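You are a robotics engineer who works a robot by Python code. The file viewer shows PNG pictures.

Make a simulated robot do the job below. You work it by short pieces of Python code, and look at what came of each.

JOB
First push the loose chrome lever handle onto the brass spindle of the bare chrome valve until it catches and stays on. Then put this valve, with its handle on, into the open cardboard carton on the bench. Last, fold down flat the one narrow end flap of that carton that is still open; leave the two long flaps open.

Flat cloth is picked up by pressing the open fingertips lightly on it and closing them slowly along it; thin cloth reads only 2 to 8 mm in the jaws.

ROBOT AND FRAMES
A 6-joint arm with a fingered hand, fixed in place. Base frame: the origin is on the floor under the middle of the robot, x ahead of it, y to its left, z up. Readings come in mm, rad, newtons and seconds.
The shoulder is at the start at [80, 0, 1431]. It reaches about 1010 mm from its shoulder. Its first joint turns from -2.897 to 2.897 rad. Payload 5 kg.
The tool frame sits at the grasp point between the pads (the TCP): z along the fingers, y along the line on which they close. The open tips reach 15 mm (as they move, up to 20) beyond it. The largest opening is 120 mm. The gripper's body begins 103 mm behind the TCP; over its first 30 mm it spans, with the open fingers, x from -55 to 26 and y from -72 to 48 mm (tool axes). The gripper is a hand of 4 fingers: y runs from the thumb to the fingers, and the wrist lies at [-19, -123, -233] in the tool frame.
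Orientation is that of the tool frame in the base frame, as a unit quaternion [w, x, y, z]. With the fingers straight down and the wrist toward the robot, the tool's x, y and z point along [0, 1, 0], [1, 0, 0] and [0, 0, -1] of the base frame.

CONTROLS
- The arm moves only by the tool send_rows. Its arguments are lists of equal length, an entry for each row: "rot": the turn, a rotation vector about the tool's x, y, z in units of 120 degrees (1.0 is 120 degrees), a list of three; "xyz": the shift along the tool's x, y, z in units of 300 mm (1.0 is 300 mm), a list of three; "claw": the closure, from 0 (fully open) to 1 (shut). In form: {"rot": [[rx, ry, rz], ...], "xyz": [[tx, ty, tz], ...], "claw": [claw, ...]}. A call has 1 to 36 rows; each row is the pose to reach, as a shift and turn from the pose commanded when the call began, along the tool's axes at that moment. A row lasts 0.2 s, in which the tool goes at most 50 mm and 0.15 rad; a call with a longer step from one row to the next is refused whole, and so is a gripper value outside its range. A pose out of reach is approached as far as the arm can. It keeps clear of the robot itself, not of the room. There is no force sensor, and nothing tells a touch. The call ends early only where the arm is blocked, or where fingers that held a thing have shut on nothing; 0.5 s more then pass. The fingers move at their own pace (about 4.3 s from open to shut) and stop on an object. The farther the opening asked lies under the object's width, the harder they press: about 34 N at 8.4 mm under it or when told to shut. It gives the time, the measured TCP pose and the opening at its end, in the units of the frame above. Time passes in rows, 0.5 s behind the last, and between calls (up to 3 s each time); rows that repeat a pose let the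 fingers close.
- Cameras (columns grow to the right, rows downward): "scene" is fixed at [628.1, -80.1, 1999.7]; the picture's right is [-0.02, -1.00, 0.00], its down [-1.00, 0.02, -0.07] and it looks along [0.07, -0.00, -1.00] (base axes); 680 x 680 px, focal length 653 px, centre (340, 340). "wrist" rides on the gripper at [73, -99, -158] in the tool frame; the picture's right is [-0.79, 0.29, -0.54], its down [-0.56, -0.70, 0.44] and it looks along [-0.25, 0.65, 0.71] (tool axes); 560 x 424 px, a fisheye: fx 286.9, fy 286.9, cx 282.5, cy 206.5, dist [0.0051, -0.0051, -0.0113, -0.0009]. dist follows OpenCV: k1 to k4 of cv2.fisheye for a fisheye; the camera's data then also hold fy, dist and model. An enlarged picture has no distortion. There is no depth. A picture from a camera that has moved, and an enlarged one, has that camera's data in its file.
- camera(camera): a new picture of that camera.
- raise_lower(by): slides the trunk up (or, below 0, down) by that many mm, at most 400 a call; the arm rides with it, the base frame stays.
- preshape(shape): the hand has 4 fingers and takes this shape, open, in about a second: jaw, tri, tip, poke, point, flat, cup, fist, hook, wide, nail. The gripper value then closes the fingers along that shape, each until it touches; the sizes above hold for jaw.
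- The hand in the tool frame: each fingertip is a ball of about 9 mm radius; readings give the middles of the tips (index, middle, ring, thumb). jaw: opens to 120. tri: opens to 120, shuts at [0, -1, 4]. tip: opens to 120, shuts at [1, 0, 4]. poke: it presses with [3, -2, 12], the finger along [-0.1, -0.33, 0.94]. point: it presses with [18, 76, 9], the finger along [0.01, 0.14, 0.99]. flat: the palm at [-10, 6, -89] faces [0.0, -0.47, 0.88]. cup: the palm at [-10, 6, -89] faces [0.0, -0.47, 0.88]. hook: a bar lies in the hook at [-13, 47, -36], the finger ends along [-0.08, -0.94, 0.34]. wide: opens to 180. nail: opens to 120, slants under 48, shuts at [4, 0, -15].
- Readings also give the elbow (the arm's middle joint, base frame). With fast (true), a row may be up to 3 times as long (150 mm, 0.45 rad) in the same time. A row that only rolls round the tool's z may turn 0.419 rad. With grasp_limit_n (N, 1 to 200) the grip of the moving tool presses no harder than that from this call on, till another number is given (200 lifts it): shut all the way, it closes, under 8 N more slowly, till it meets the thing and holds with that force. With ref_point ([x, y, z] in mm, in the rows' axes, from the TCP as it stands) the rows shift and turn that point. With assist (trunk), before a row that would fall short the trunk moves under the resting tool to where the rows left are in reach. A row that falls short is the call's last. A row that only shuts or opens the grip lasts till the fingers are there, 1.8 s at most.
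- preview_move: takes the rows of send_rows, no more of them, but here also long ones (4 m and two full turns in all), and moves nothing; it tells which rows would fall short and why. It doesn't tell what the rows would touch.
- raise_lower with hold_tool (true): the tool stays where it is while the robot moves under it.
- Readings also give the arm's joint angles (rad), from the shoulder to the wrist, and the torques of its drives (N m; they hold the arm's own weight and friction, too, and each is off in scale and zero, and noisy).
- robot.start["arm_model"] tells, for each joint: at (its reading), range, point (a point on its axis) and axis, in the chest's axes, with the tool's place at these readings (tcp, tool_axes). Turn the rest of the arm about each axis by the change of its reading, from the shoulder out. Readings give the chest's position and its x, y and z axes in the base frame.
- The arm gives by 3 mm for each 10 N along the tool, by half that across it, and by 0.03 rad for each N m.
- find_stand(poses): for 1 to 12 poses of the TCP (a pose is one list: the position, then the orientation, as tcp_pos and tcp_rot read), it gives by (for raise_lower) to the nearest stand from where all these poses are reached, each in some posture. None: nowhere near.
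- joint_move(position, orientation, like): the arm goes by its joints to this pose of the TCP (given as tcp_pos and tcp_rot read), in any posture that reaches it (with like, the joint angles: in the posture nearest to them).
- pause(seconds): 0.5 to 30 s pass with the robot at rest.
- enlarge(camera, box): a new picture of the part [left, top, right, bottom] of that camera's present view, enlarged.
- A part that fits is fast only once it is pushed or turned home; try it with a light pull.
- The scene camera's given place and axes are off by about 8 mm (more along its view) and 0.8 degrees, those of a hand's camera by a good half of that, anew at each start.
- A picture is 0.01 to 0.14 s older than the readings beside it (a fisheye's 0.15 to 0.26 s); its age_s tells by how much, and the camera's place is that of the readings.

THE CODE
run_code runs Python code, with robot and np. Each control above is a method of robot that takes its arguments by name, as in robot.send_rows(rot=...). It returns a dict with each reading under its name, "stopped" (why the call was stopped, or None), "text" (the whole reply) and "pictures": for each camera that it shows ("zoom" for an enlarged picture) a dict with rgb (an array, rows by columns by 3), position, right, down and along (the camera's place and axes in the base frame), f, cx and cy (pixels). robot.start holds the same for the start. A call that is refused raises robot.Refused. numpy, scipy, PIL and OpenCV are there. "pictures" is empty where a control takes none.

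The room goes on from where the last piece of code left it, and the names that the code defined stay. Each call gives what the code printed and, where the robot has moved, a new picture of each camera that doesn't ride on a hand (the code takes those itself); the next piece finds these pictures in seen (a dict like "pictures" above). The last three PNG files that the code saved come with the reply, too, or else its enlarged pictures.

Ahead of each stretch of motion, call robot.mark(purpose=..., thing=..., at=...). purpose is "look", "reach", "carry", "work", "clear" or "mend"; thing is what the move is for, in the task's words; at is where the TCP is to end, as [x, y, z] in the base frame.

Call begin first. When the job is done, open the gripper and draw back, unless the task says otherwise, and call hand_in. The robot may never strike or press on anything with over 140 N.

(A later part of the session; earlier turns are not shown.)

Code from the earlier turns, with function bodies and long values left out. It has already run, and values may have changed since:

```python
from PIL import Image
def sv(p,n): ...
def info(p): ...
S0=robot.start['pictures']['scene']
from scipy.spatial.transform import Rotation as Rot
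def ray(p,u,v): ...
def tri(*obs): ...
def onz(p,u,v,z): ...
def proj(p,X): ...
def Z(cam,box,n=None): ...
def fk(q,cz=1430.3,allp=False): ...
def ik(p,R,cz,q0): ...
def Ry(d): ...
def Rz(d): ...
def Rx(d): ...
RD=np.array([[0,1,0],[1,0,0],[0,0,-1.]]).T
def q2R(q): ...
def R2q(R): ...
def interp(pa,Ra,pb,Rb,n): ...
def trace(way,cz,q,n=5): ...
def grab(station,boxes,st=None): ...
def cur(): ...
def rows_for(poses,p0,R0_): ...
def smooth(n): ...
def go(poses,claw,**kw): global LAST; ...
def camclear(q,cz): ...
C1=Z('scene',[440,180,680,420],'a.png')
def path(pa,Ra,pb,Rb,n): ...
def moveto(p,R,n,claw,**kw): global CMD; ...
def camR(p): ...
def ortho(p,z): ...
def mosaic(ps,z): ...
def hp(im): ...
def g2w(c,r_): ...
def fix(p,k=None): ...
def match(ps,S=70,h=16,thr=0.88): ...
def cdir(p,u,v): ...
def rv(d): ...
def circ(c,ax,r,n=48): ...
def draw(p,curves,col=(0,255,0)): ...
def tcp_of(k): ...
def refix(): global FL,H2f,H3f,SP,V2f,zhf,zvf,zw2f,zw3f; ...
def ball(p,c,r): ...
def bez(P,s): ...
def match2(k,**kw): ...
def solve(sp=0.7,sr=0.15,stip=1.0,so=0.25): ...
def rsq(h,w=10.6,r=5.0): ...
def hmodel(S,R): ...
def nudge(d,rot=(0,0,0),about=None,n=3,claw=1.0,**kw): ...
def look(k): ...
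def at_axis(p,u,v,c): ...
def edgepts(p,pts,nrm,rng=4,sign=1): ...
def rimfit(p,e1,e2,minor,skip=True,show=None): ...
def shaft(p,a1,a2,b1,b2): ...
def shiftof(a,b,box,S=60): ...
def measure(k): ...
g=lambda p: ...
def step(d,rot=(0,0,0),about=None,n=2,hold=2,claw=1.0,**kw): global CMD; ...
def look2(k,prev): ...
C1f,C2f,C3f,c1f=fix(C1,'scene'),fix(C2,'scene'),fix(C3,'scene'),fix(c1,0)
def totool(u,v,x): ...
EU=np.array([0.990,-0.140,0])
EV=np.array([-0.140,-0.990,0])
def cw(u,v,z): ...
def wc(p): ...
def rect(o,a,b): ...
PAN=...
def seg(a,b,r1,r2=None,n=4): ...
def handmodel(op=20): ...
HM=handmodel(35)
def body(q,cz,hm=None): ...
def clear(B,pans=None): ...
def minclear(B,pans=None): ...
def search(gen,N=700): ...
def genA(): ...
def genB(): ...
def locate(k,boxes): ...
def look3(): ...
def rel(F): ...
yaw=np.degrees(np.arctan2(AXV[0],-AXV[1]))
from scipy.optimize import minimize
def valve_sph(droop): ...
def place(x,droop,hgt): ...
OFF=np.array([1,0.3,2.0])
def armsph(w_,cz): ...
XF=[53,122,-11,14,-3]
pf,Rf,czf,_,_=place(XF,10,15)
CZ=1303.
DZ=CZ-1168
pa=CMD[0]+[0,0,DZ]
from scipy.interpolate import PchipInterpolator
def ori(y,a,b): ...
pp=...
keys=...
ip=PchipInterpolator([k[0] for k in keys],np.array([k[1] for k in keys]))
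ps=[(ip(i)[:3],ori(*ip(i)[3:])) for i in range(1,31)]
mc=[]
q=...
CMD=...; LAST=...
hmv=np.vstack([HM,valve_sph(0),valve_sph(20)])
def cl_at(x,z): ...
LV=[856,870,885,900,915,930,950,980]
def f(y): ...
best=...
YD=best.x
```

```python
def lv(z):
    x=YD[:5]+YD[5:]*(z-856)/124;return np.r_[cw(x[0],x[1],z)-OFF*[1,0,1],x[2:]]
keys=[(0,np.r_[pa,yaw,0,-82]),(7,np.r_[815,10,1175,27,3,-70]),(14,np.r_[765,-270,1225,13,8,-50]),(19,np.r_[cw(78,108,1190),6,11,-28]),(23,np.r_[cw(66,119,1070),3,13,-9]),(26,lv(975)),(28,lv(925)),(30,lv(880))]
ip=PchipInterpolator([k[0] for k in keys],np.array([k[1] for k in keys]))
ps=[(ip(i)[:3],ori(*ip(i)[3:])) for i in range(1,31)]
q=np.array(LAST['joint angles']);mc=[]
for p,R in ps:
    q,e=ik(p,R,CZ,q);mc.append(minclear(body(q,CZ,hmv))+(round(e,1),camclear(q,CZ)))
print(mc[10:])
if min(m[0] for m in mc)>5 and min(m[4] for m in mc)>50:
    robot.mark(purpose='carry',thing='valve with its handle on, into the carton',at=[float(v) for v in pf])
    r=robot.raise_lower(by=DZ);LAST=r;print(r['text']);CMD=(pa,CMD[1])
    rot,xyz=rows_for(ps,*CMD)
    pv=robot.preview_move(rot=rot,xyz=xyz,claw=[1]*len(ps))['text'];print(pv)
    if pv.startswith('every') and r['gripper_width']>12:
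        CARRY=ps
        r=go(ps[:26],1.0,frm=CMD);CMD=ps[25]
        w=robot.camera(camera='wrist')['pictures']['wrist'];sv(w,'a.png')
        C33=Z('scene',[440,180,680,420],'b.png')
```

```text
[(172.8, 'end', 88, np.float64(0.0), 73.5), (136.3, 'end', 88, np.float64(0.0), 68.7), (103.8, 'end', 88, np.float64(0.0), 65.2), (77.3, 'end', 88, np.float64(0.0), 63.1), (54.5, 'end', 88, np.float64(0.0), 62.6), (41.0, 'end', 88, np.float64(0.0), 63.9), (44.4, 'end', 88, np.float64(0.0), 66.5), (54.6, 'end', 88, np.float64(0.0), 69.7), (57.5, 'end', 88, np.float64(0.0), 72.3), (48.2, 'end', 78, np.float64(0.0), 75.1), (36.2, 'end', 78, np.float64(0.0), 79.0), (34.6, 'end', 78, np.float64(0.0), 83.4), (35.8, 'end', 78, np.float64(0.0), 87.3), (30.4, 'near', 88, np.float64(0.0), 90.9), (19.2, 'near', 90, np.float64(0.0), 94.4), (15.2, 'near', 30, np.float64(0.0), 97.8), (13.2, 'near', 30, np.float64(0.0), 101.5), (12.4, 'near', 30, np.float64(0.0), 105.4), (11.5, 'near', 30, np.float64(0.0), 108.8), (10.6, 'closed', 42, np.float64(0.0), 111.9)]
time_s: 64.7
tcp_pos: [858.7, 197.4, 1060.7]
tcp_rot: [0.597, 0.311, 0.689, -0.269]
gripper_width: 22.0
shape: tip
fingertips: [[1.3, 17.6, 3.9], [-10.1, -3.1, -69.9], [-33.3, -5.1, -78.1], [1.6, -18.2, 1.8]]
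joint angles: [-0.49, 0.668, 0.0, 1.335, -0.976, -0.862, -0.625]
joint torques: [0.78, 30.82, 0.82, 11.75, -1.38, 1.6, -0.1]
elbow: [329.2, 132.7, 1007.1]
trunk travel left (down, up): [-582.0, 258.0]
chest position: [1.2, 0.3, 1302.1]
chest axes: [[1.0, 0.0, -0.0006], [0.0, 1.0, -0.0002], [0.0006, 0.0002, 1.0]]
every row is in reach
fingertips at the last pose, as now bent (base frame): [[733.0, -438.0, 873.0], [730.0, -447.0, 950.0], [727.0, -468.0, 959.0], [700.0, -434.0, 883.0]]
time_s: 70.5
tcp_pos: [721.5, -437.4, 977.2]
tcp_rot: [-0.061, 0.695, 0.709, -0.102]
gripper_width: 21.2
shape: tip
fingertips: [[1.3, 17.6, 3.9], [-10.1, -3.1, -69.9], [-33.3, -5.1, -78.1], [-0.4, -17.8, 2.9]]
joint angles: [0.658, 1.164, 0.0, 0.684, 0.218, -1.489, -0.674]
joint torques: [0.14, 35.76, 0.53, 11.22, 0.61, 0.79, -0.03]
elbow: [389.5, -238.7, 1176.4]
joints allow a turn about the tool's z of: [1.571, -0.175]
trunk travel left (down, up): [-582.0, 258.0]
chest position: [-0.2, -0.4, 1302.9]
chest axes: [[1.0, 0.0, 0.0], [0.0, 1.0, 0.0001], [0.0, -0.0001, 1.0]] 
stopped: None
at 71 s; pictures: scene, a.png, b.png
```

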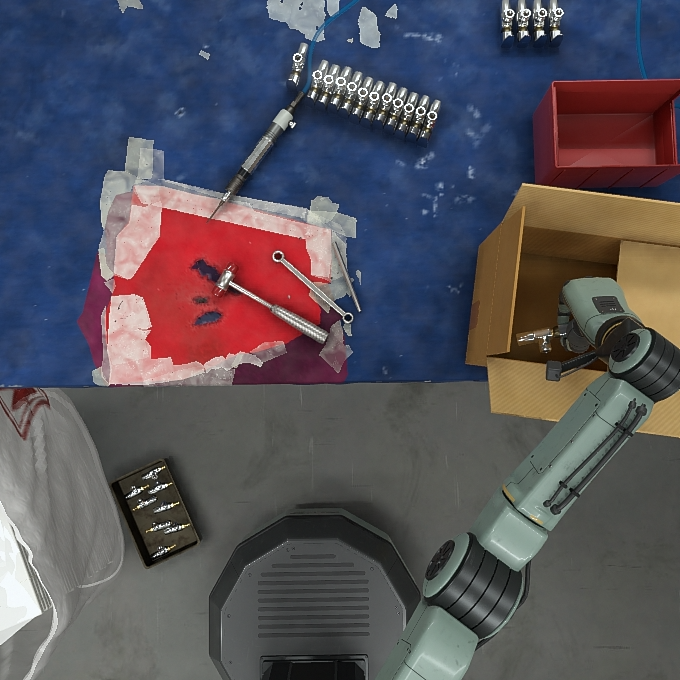

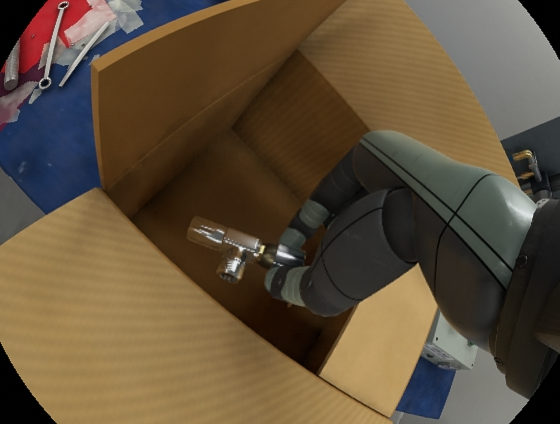

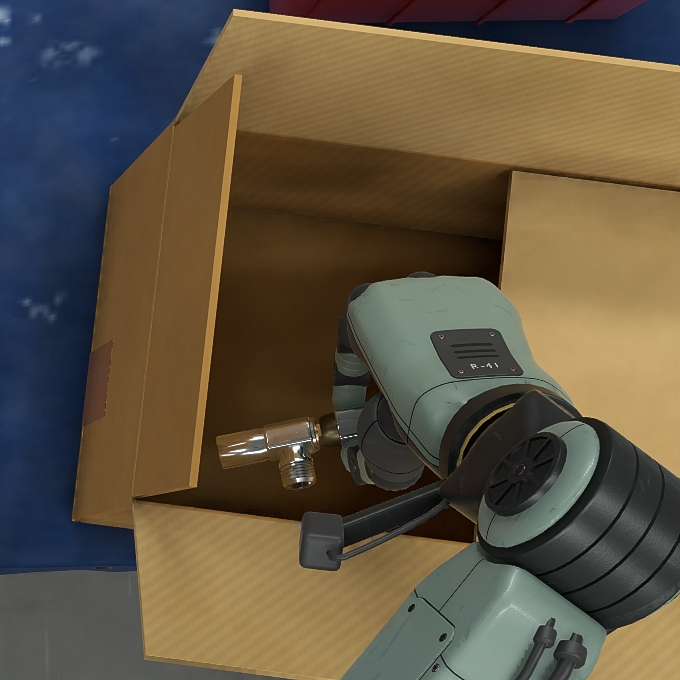

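```python
wf=fix(w);C33f=fix(C33,'scene')
for nm,o in (('base',((C33f,219,453),(wf,190,228))),('outlet',((C33f,299,487),(wf,227,277))),('flange',((C33f,318,432),(wf,259,252))),('floor corner',((c1f,243,242),(wf,233,127))),('NL',((C2f,181,205),(wf,101,189))),('endN',((C2f,301,180),(wf,95,67))),('closedN',((C1f,477,541),(wf,319,375)))):
    X,e=tri(*o);print(nm,X,wc(X).round(1),e)
print(wc(cur()[0]))
print([wc(onz(wf,*uv,827)).round() for uv in ((233,127),(300,200),(135,215))])
Z('wrist',[150,170,330,350],'a.png')
```

```text
base [ 710.4 -370.   937. ] [ 38.9  58.1 937. ] [2.5, 2.5]
outlet [ 690.7 -411.9  950.8] [ 25.3 102.4 950.8] [1.3, 1.3]
flange [ 722.8 -425.   948.6] [ 58.9 110.8 948.6] [1.1, 1.1]
floor corner [ 831.2 -345.5  912.8] [155.1  16.9 912.8] [3.8, 3.8]
NL [ 681.  -308.1  991.4] [  1.1   0.9 991.4] [1.9, 1.9]
endN [ 681.3 -312.7 1099.8] [   2.1    5.5 1099.8] [1.7, 1.7]
closedN [ 656.3 -498.9  987.3] [  3.4 193.3 987.3] [1.5, 1.5]
[ 59.341 123.286 977.2  ]
[array([212.,   6., 827.]), array([209., 148., 827.]), array([ 32.,   5., 827.])]
at 71 s; pictures: a.png
```

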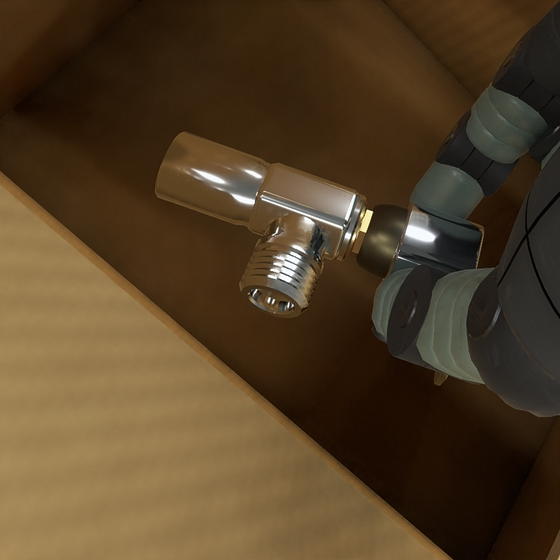

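```python
ps=[(lv(z)[:3],ori(*lv(z)[3:])) for z in (958,935,911,890,874,863,856,853)]
r=go(ps,1.0,frm=CMD);CMD=ps[-1]
w=robot.camera(camera='wrist')['pictures']['wrist'];sv(w,'a.png')
C34=Z('scene',[440,180,680,420],'b.png');Z('wrist',[150,170,330,350],'c.png')
print(clear(body(np.array(LAST['joint angles']),CZ,hmv)))
print(shiftof(C1,C34,(120,620,190,675),4),shiftof(C1,C34,(215,60,260,110),8))
```

```text
time_s: 72.5
tcp_pos: [716.0, -437.9, 853.2]
tcp_rot: [-0.079, 0.762, 0.635, -0.098]
gripper_width: 21.3
shape: tip
fingertips: [[1.3, 17.6, 3.9], [-10.1, -3.1, -69.9], [-33.3, -5.1, -78.1], [-0.4, -17.8, 2.9]]
joint angles: [0.646, 1.094, 0.0, 0.473, 0.147, -1.194, -0.508]
joint torques: [0.69, 35.04, 0.75, 11.04, 0.47, 0.87, -0.05]
elbow: [381.8, -227.3, 1151.1]
joints allow a turn about the tool's z of: [1.047, 0.0]
trunk travel left (down, up): [-582.0, 258.0]
chest position: [-0.0, -0.6, 1302.9]
chest axes: [[1.0, 0.0, -0.0002], [0.0, 1.0, 0.0002], [0.0002, -0.0002, 1.0]] 
stopped: None
{'near': (8.2, 63), 'far': (85.0, 14), 'left': (31.4, 72), 'right': (114.7, 39), 'closed': (9.2, 43), 'end': (8.8, 72), 'nflap': (6.4, 72), 'fflap': (105.8, 57)}
(array([-0.163, -0.085], dtype=float32), 0.9859784245491028) (array([-0.031,  0.021], dtype=float32), 0.9784526228904724)
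at 73 s; pictures: scene, a.png, b.png, c.png
```

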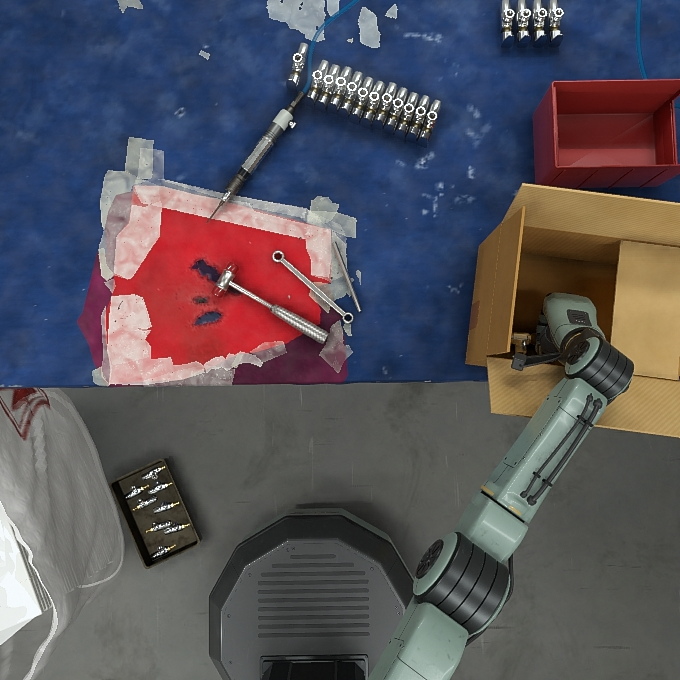

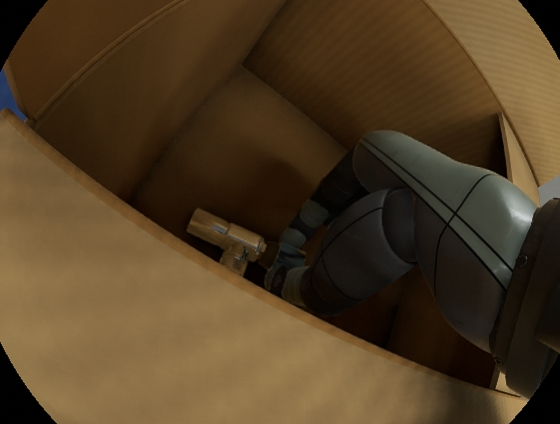

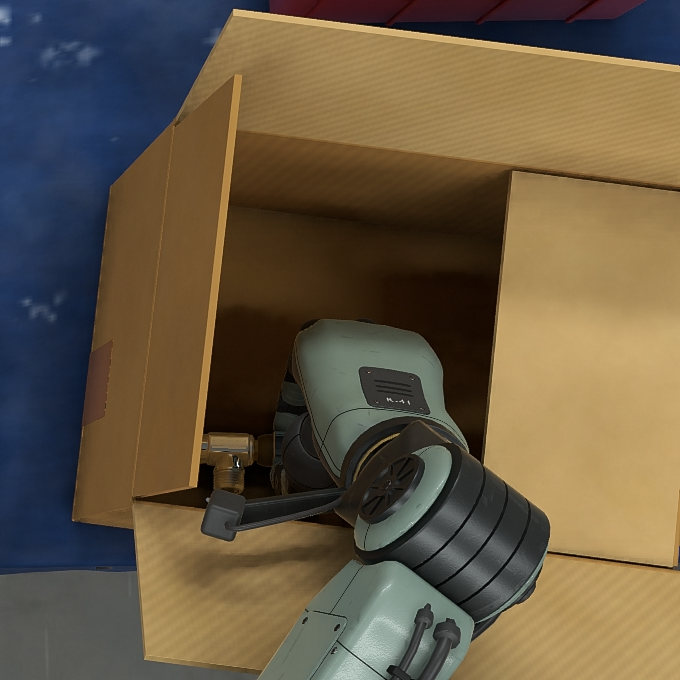

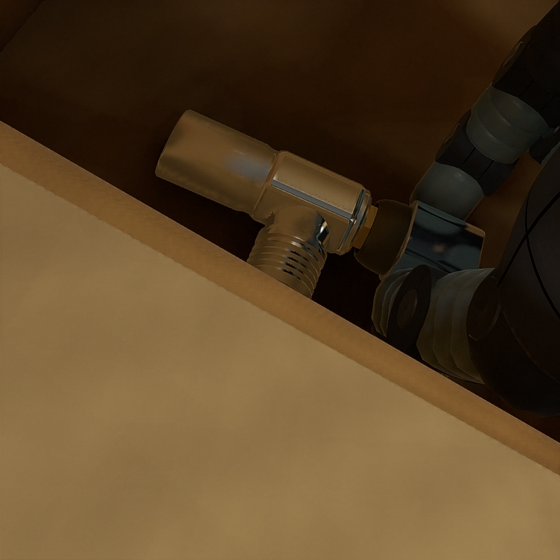

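```python
RFL=ori(-8,0,-20);TC=np.array([0.5,0,4.0]);UH=105
def arc(phi,r_=86,off=11):
    a=np.radians(phi);return cw(UH,2.5+r_*np.sin(a)-off*np.cos(a),996+r_*np.cos(a)+off*np.sin(a))-RFL@TC-OFF*[1,0,1]
keys=[(0,lv(853)),(2,lv(895)),(4,lv(975)),(6,np.r_[cw(76,116,1060),-2,10,-7]),(8,np.r_[cw(94,88,1128),-6,4,-13]),(10,np.r_[cw(103,22,1146),-8,0,-19]),(12,np.r_[cw(UH,-26,1122),-8,0,-20]),(14,np.r_[arc(2,off=24),-8,0,-20])]
ip=PchipInterpolator([k[0] for k in keys],np.array([k[1] for k in keys]))
ps=[(ip(i)[:3],ori(*ip(i)[3:])) for i in range(1,15)]
hm=handmodel(39);q=np.array(LAST['joint angles']);mc=[];pp=CMD[0]
for p,R in ps:
    q,e=ik(p,R,CZ,q);mc.append(minclear(body(q,CZ,hm))+(round(float(e),1),camclear(q,CZ),round(np.linalg.norm(p-pp))));pp=p
print(mc)
rot,xyz=rows_for(ps,*CMD)
pv=robot.preview_move(rot=rot,xyz=xyz,claw=[0.68]*len(ps))['text'];print(pv)
if pv.startswith('every') and min(m[0] for m in mc)>5 and max(m[5] for m in mc)<50:
    robot.mark(purpose='clear',thing='valve in the carton',at=[float(v) for v in ps[-1][0]])
    r=go([CMD,CMD]+ps,0.68,frm=CMD);CMD=ps[-1]
    w=robot.camera(camera='wrist')['pictures']['wrist'];sv(w,'a.png')
    C35=Z('scene',[440,180,680,420],'b.png')
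```

```text
[(8.5, 'near', 30, 0.0, 113.3, 17), (9.3, 'near', 30, 0.0, 109.8, 25), (10.5, 'near', 30, 0.0, 103.8, 36), (13.4, 'near', 30, 0.0, 97.8, 44), (31.0, 'near', 27, 0.0, 95.7, 45), (68.1, 'nflap', 27, 0.0, 95.5, 44), (77.6, 'end', 5, 0.0, 96.0, 42), (71.6, 'end', 2, 0.0, 97.3, 34), (51.6, 'end', 0, 0.0, 98.4, 34), (33.5, 'end', 27, 0.0, 99.2, 36), (24.6, 'end', 27, 0.0, 100.0, 32), (23.9, 'end', 27, 0.0, 101.3, 23), (18.1, 'end', 27, 0.0, 102.4, 17), (11.4, 'end', 27, 0.0, 103.7, 21)]
every row is in reach
fingertips at the last pose, as now bent (base frame): [[803.0, -306.0, 1083.0], [785.0, -290.0, 1157.0], [781.0, -307.0, 1172.0], [768.0, -302.0, 1085.0]]
time_s: 77.3
tcp_pos: [786.0, -304.1, 1086.2]
tcp_rot: [0.113, 0.742, 0.647, -0.133]
gripper_width: 38.3
shape: tip
fingertips: [[0.9, 28.5, 4.6], [-11.1, -3.4, -56.0], [-32.3, -7.9, -66.4], [-0.2, -29.1, 3.9]]
joint angles: [0.363, 0.983, 0.0, 1.34, -0.134, -1.614, -0.398]
joint torques: [0.41, 33.03, 0.73, 9.69, -0.08, 1.49, -0.04]
elbow: [416.1, -126.8, 1108.1]
joints allow a turn about the tool's z of: [1.745, -1.047]
trunk travel left (down, up): [-582.0, 258.0]
chest position: [-0.1, -0.2, 1302.9]
chest axes: [[1.0, 0.0, -0.0001], [0.0, 1.0, -0.0001], [0.0001, 0.0001, 1.0]] 
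stopped: None
at 77 s; pictures: scene, a.png, b.png
```

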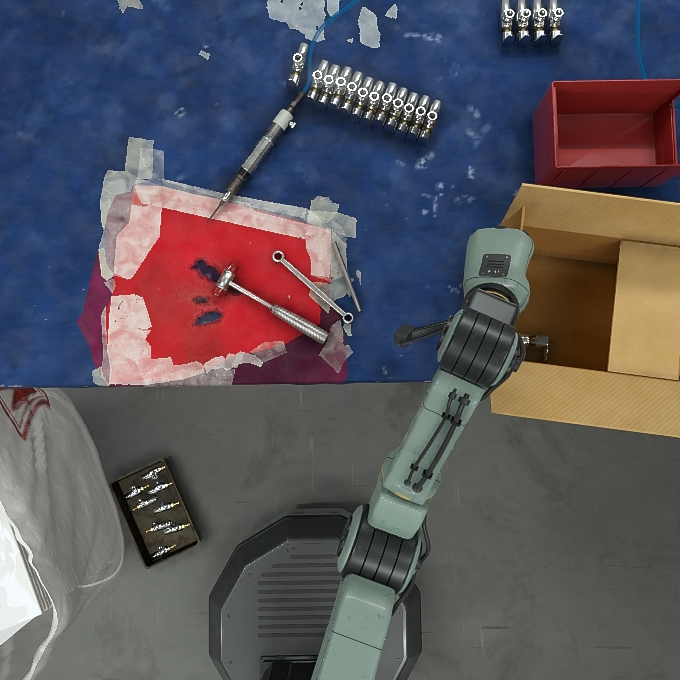

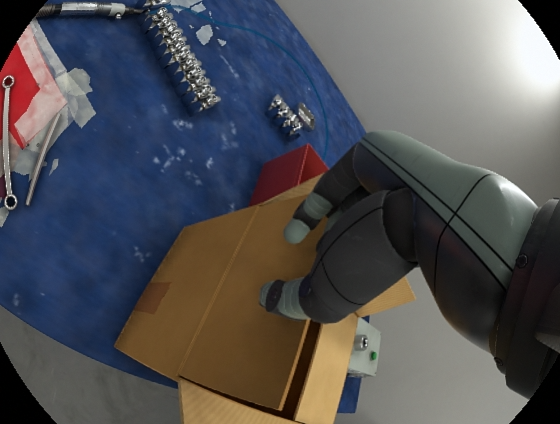

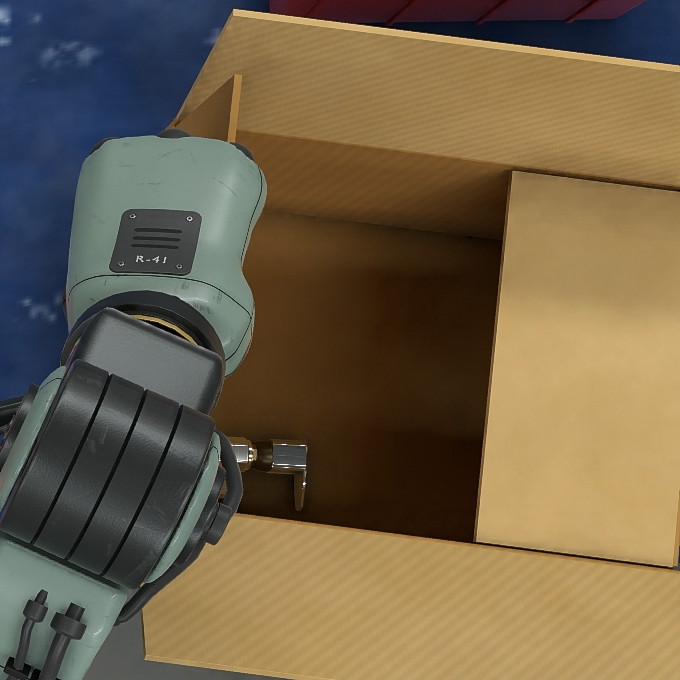

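```python
Vc=Z('scene',[510,318,560,368]);Image.fromarray(g(Vc)).save('c.png')
ps=[(arc(a),RFL) for a in (2,8,16,25,35,45,55,65,74,82,89,93,95)]
P2={k:v for k,v in PAN.items() if k!='end'};q=np.array(LAST['joint angles']);mc=[]
for p,R in ps:
    q,e=ik(p,R,CZ,q);mc.append(minclear(body(q,CZ,hm),P2)+(round(float(e),1),))
print(mc[-3:])
robot.mark(purpose='work',thing='fold the open narrow end flap',at=[float(v) for v in ps[-1][0]])
r=go(ps+[ps[-1]],0.68,frm=CMD);CMD=ps[-1]
w=robot.camera(camera='wrist')['pictures']['wrist'];sv(w,'a.png');W36=w
C36=Z('scene',[440,180,680,420],'b.png')
```

```text
[(60.3, 'near', 29, 0.0), (58.0, 'near', 30, 0.0), (56.8, 'near', 30, 0.0)]
time_s: 80.5
tcp_pos: [771.0, -412.0, 1009.1]
tcp_rot: [0.116, 0.743, 0.646, -0.132]
gripper_width: 39.5
shape: tip
fingertips: [[-0.1, 26.9, 4.0], [-11.1, -3.4, -56.0], [-32.3, -7.9, -66.4], [-0.1, -29.5, 2.4]]
joint angles: [0.522, 0.948, 0.0, 1.148, -0.031, -1.374, -0.506]
joint torques: [0.3, 28.2, 0.68, 7.46, 0.24, 0.76, 0.0]
elbow: [389.2, -175.5, 1096.7]
joints allow a turn about the tool's z of: [1.571, -0.698]
trunk travel left (down, up): [-582.0, 258.0]
chest position: [-0.3, 0.0, 1303.1]
chest axes: [[1.0, 0.0, 0.0009], [0.0, 1.0, -0.0003], [-0.0009, 0.0003, 1.0]] 
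stopped: None
at 80 s; pictures: scene, c.png, a.png, b.png
```

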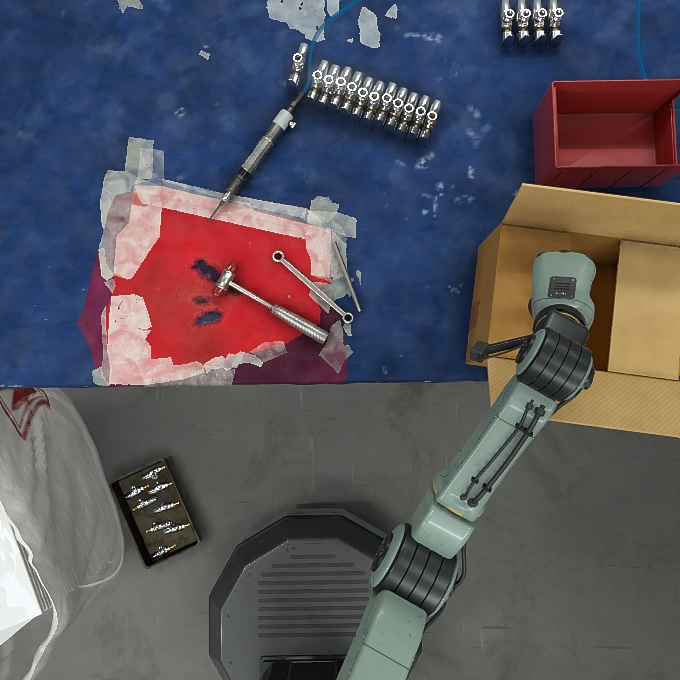

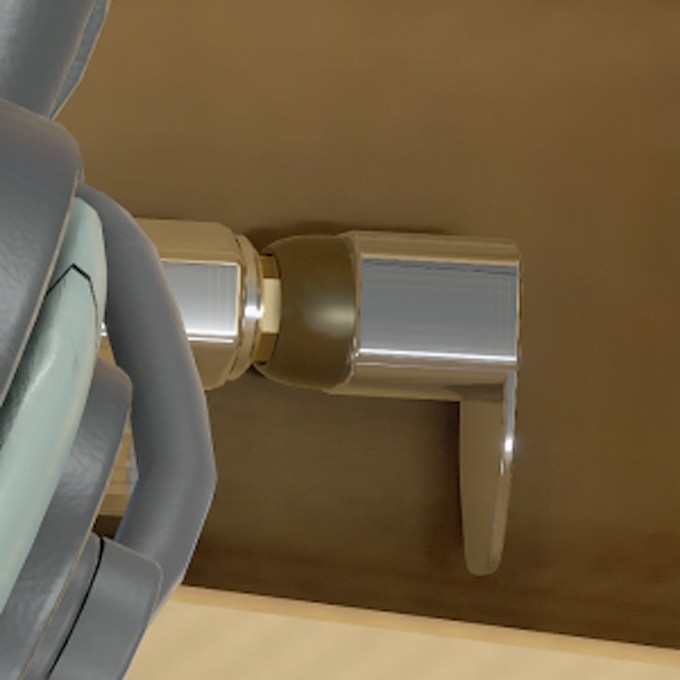

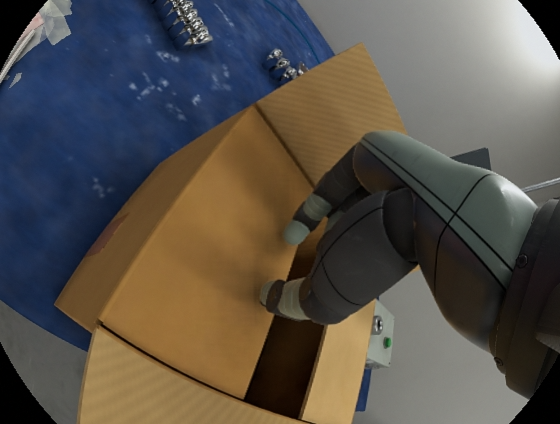

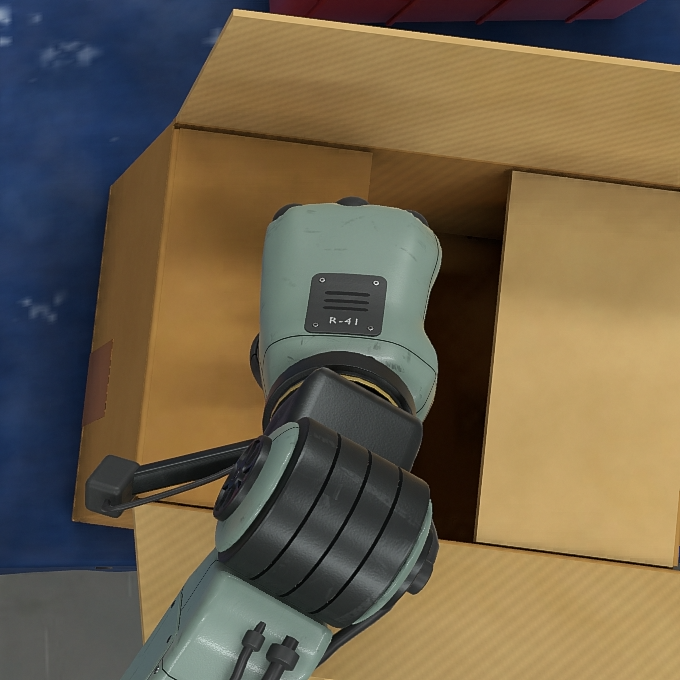

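```python
p0=CMD[0];pe=np.array([690,-250,1180.])
ps=[(bez([p0,p0+[0,3,70],p0+[-10,30,160],pe],s),RFL) for s in smooth(11)]
q=np.array(LAST['joint angles']);mc=[]
for p,R in ps:
    q,e=ik(p,R,CZ,q);mc.append(minclear(body(q,CZ,hm),P2)+(round(float(e),1),camclear(q,CZ),round(p[2])))
print(mc)
robot.mark(purpose='clear',thing='folded end flap',at=[float(v) for v in pe])
OUT=ps
r=go(ps[:5],0.68,frm=CMD);CMD=ps[4]
w=robot.camera(camera='wrist')['pictures']['wrist'];sv(w,'a.png');W37=w
C37=Z('scene',[440,180,680,420],'b.png')
```

```text
[(61.3, 'near', 29, 0.0, 108.8, 1014), (67.1, 'near', 27, 0.0, 107.4, 1030), (75.3, 'fflap', 2, 0.0, 105.5, 1051), (84.9, 'fflap', 2, 0.0, 103.1, 1074), (97.2, 'fflap', 2, 0.0, 100.2, 1098), (112.3, 'fflap', 2, 0.0, 96.9, 1121), (123.0, 'nflap', 27, 0.0, 93.4, 1141), (125.8, 'nflap', 27, 0.0, 89.8, 1157), (124.9, 'nflap', 27, 0.0, 86.5, 1169), (125.1, 'nflap', 27, 0.0, 83.8, 1176), (127.4, 'nflap', 27, 6.5, 82.9, 1180)]
time_s: 82.1
tcp_pos: [762.5, -386.7, 1101.8]
tcp_rot: [0.114, 0.743, 0.646, -0.131]
gripper_width: 37.8
shape: tip
fingertips: [[0.4, 29.0, 4.8], [-10.7, -4.8, -55.9], [-32.3, -7.9, -66.4], [-0.1, -29.5, 2.4]]
joint angles: [0.497, 1.033, 0.0, 1.276, -0.045, -1.59, -0.496]
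joint torques: [0.93, 33.66, 0.54, 9.56, -0.1, 1.44, -0.05]
elbow: [403.1, -176.2, 1129.1]
joints allow a turn about the tool's z of: [1.745, -0.873]
trunk travel left (down, up): [-582.0, 258.0]
chest position: [-0.1, -0.5, 1302.5]
chest axes: [[1.0, 0.0, -0.0003], [0.0, 1.0, 0.0004], [0.0003, -0.0004, 1.0]] 
stopped: None
at 82 s; pictures: scene, a.png, b.png
```

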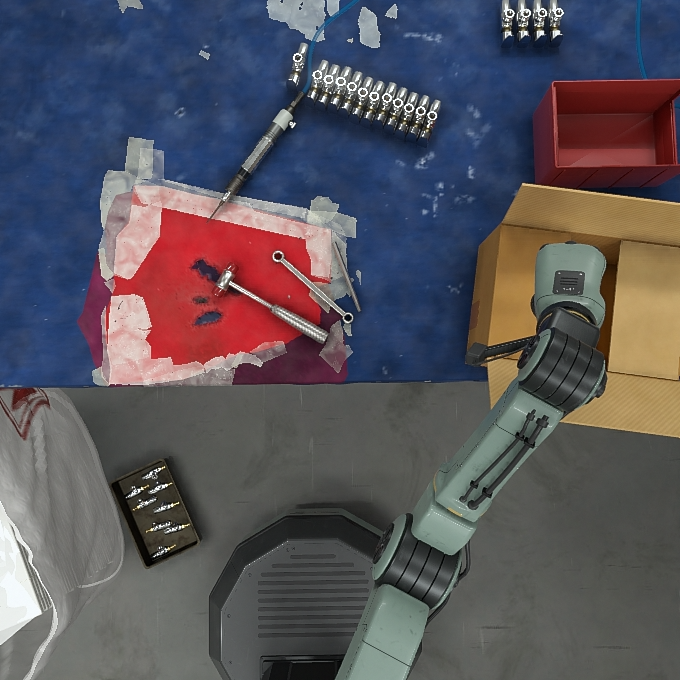

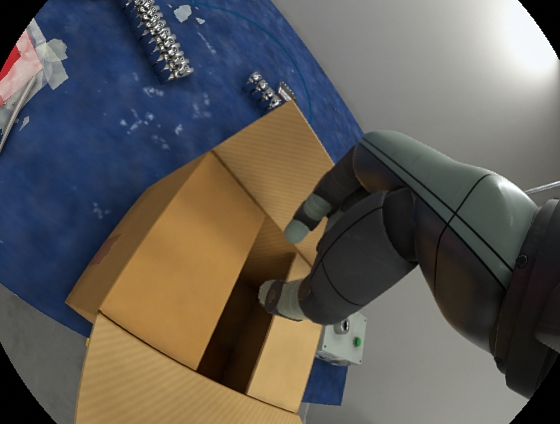

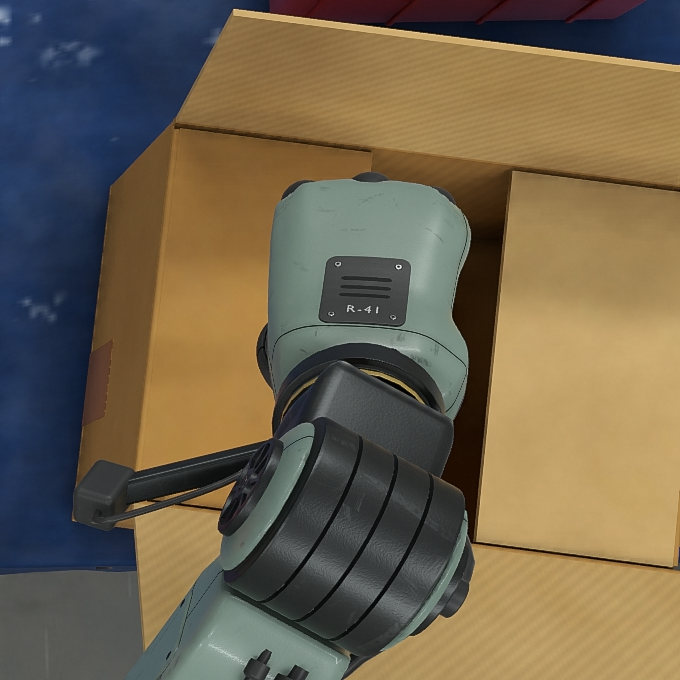

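```python
p0=CMD[0];pe=np.array([730,-170,1150.]);Re=ori(-8,-8,-20)
rvv=Rot.from_matrix(RFL.T@Re).as_rotvec()
ps=[(bez([p0,p0+[-8,50,50],pe],s),RFL@Rot.from_rotvec(rvv*s).as_matrix()) for s in smooth(13)]
cl=np.linspace(0.62,0,13).tolist()
q=np.array(LAST['joint angles']);mc=[]
for p,R in ps:
    q,e=ik(p,R,CZ,q);mc.append(minclear(body(q,CZ,handmodel(120)),P2)[0])
rot,xyz=rows_for(ps,*CMD)
pv=robot.preview_move(rot=rot,xyz=xyz,claw=cl)['text'];print(pv,min(mc),camclear(q,CZ))
if pv.startswith('every') and min(mc)>30:
    robot.mark(purpose='clear',thing='carton',at=[float(v) for v in pe])
    r=go(ps,cl,frm=CMD);CMD=ps[-1]
    w=robot.camera(camera='wrist')['pictures']['wrist'];sv(w,'a.png')
    C38=Z('scene',[440,180,680,420],'b.png')
    print('flap tip',tri((fix(C37,'scene'),372,151),(fix(W37),266,215)),'hinge',tri((fix(C37,'scene'),178,127),(fix(W37),212,152)))
    print(shiftof(C36,C38,(350,135,390,170),8),shiftof(C37,C38,(350,135,390,168),8),shiftof(C1,C38,(120,620,190,672),4),shiftof(C1,C38,(95,160,135,215),6))
    s=robot.camera(camera='scene')['pictures']['scene']
    Image.fromarray(np.clip(np.abs(s['rgb'].astype(int)-S0['rgb'].astype(int))*3,0,255).astype('uint8')).save('c.png')
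```

```text
every row is in reach
fingertips at the last pose, as now bent (base frame): [[760.0, -177.0, 1152.0], [719.0, -161.0, 1208.0], [712.0, -177.0, 1224.0], [703.0, -168.0, 1146.0]] 60.7 97.0
time_s: 85.2
tcp_pos: [730.4, -171.2, 1153.8]
tcp_rot: [0.164, 0.75, 0.634, -0.087]
gripper_width: 103.6
shape: tip
fingertips: [[0.2, 61.6, 5.7], [-10.7, -4.8, -55.9], [-32.3, -7.9, -66.4], [-0.2, -61.8, 4.1]]
joint angles: [0.171, 0.869, 0.0, 1.831, -0.267, -1.871, -0.316]
joint torques: [0.11, 28.52, 0.53, 6.65, -0.25, 1.66, 0.08]
elbow: [409.7, -58.0, 1067.7]
joints allow a turn about the tool's z of: [1.571, -0.524]
trunk travel left (down, up): [-582.0, 258.0]
chest position: [-0.4, 0.0, 1302.5]
chest axes: [[1.0, 0.0, -0.0001], [0.0, 1.0, 0.0], [0.0001, 0.0, 1.0]] 
stopped: None
flap tip (array([ 876.3, -449.6,  989.1]), [0.8, 0.8]) hinge (array([ 892.2, -341.6,  986.9]), [0.4, 0.4])
(array([-0.125,  0.091], dtype=float32), 0.9775915741920471) (array([-0.017,  0.006], dtype=float32), 0.9941723346710205) (array([0.007, 0.132], dtype=float32), 0.9938074946403503) (array([0.025, 0.064], dtype=float32), 0.9977684020996094)
at 85 s; pictures: scene, a.png, b.png, c.png
```

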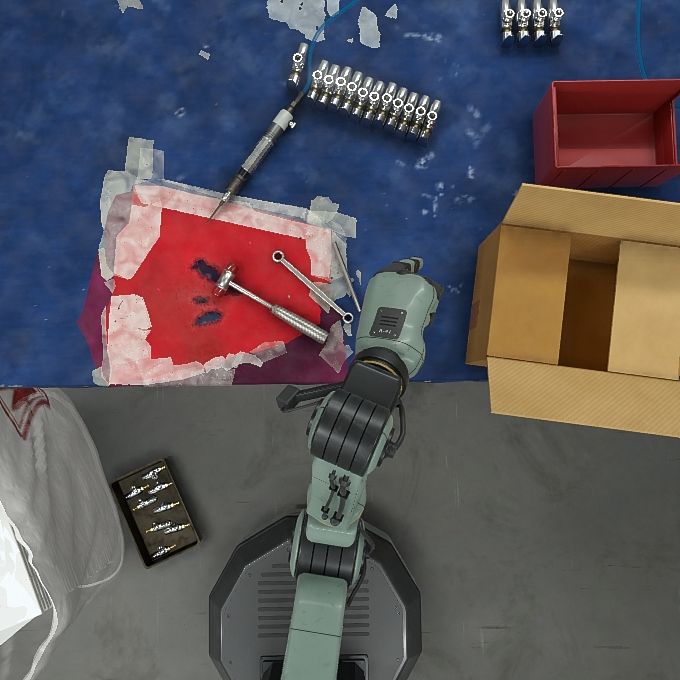

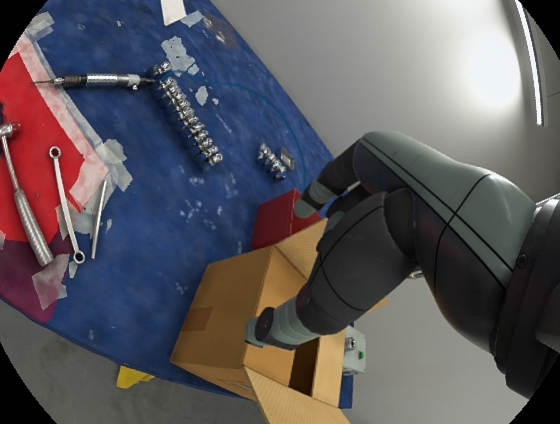

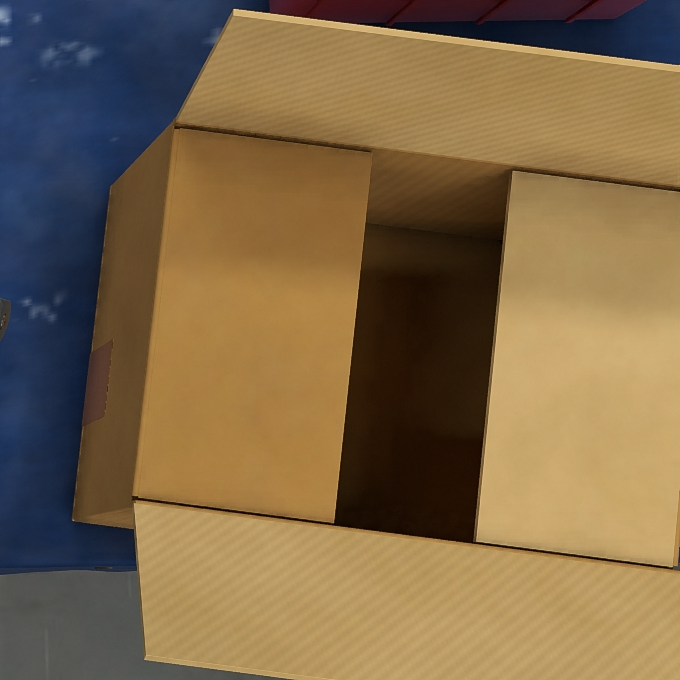

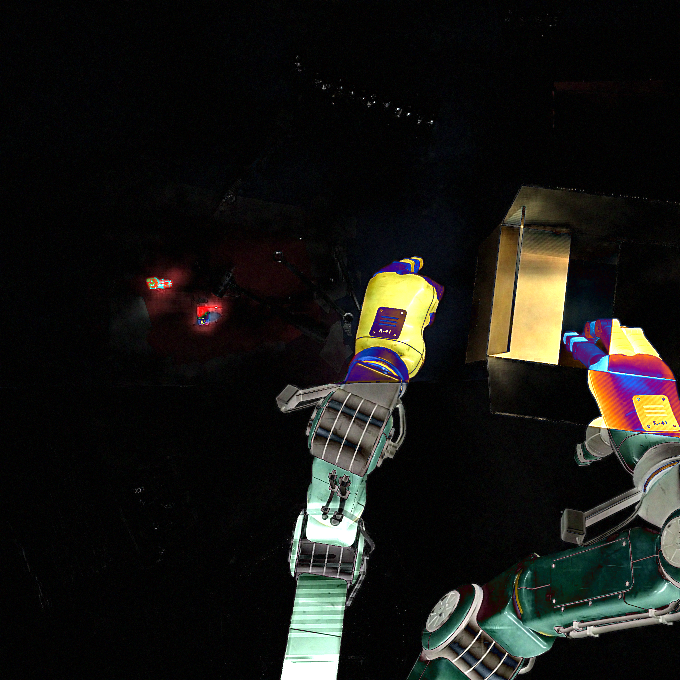

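Request:
hand_in()

```text
Handed in.
```

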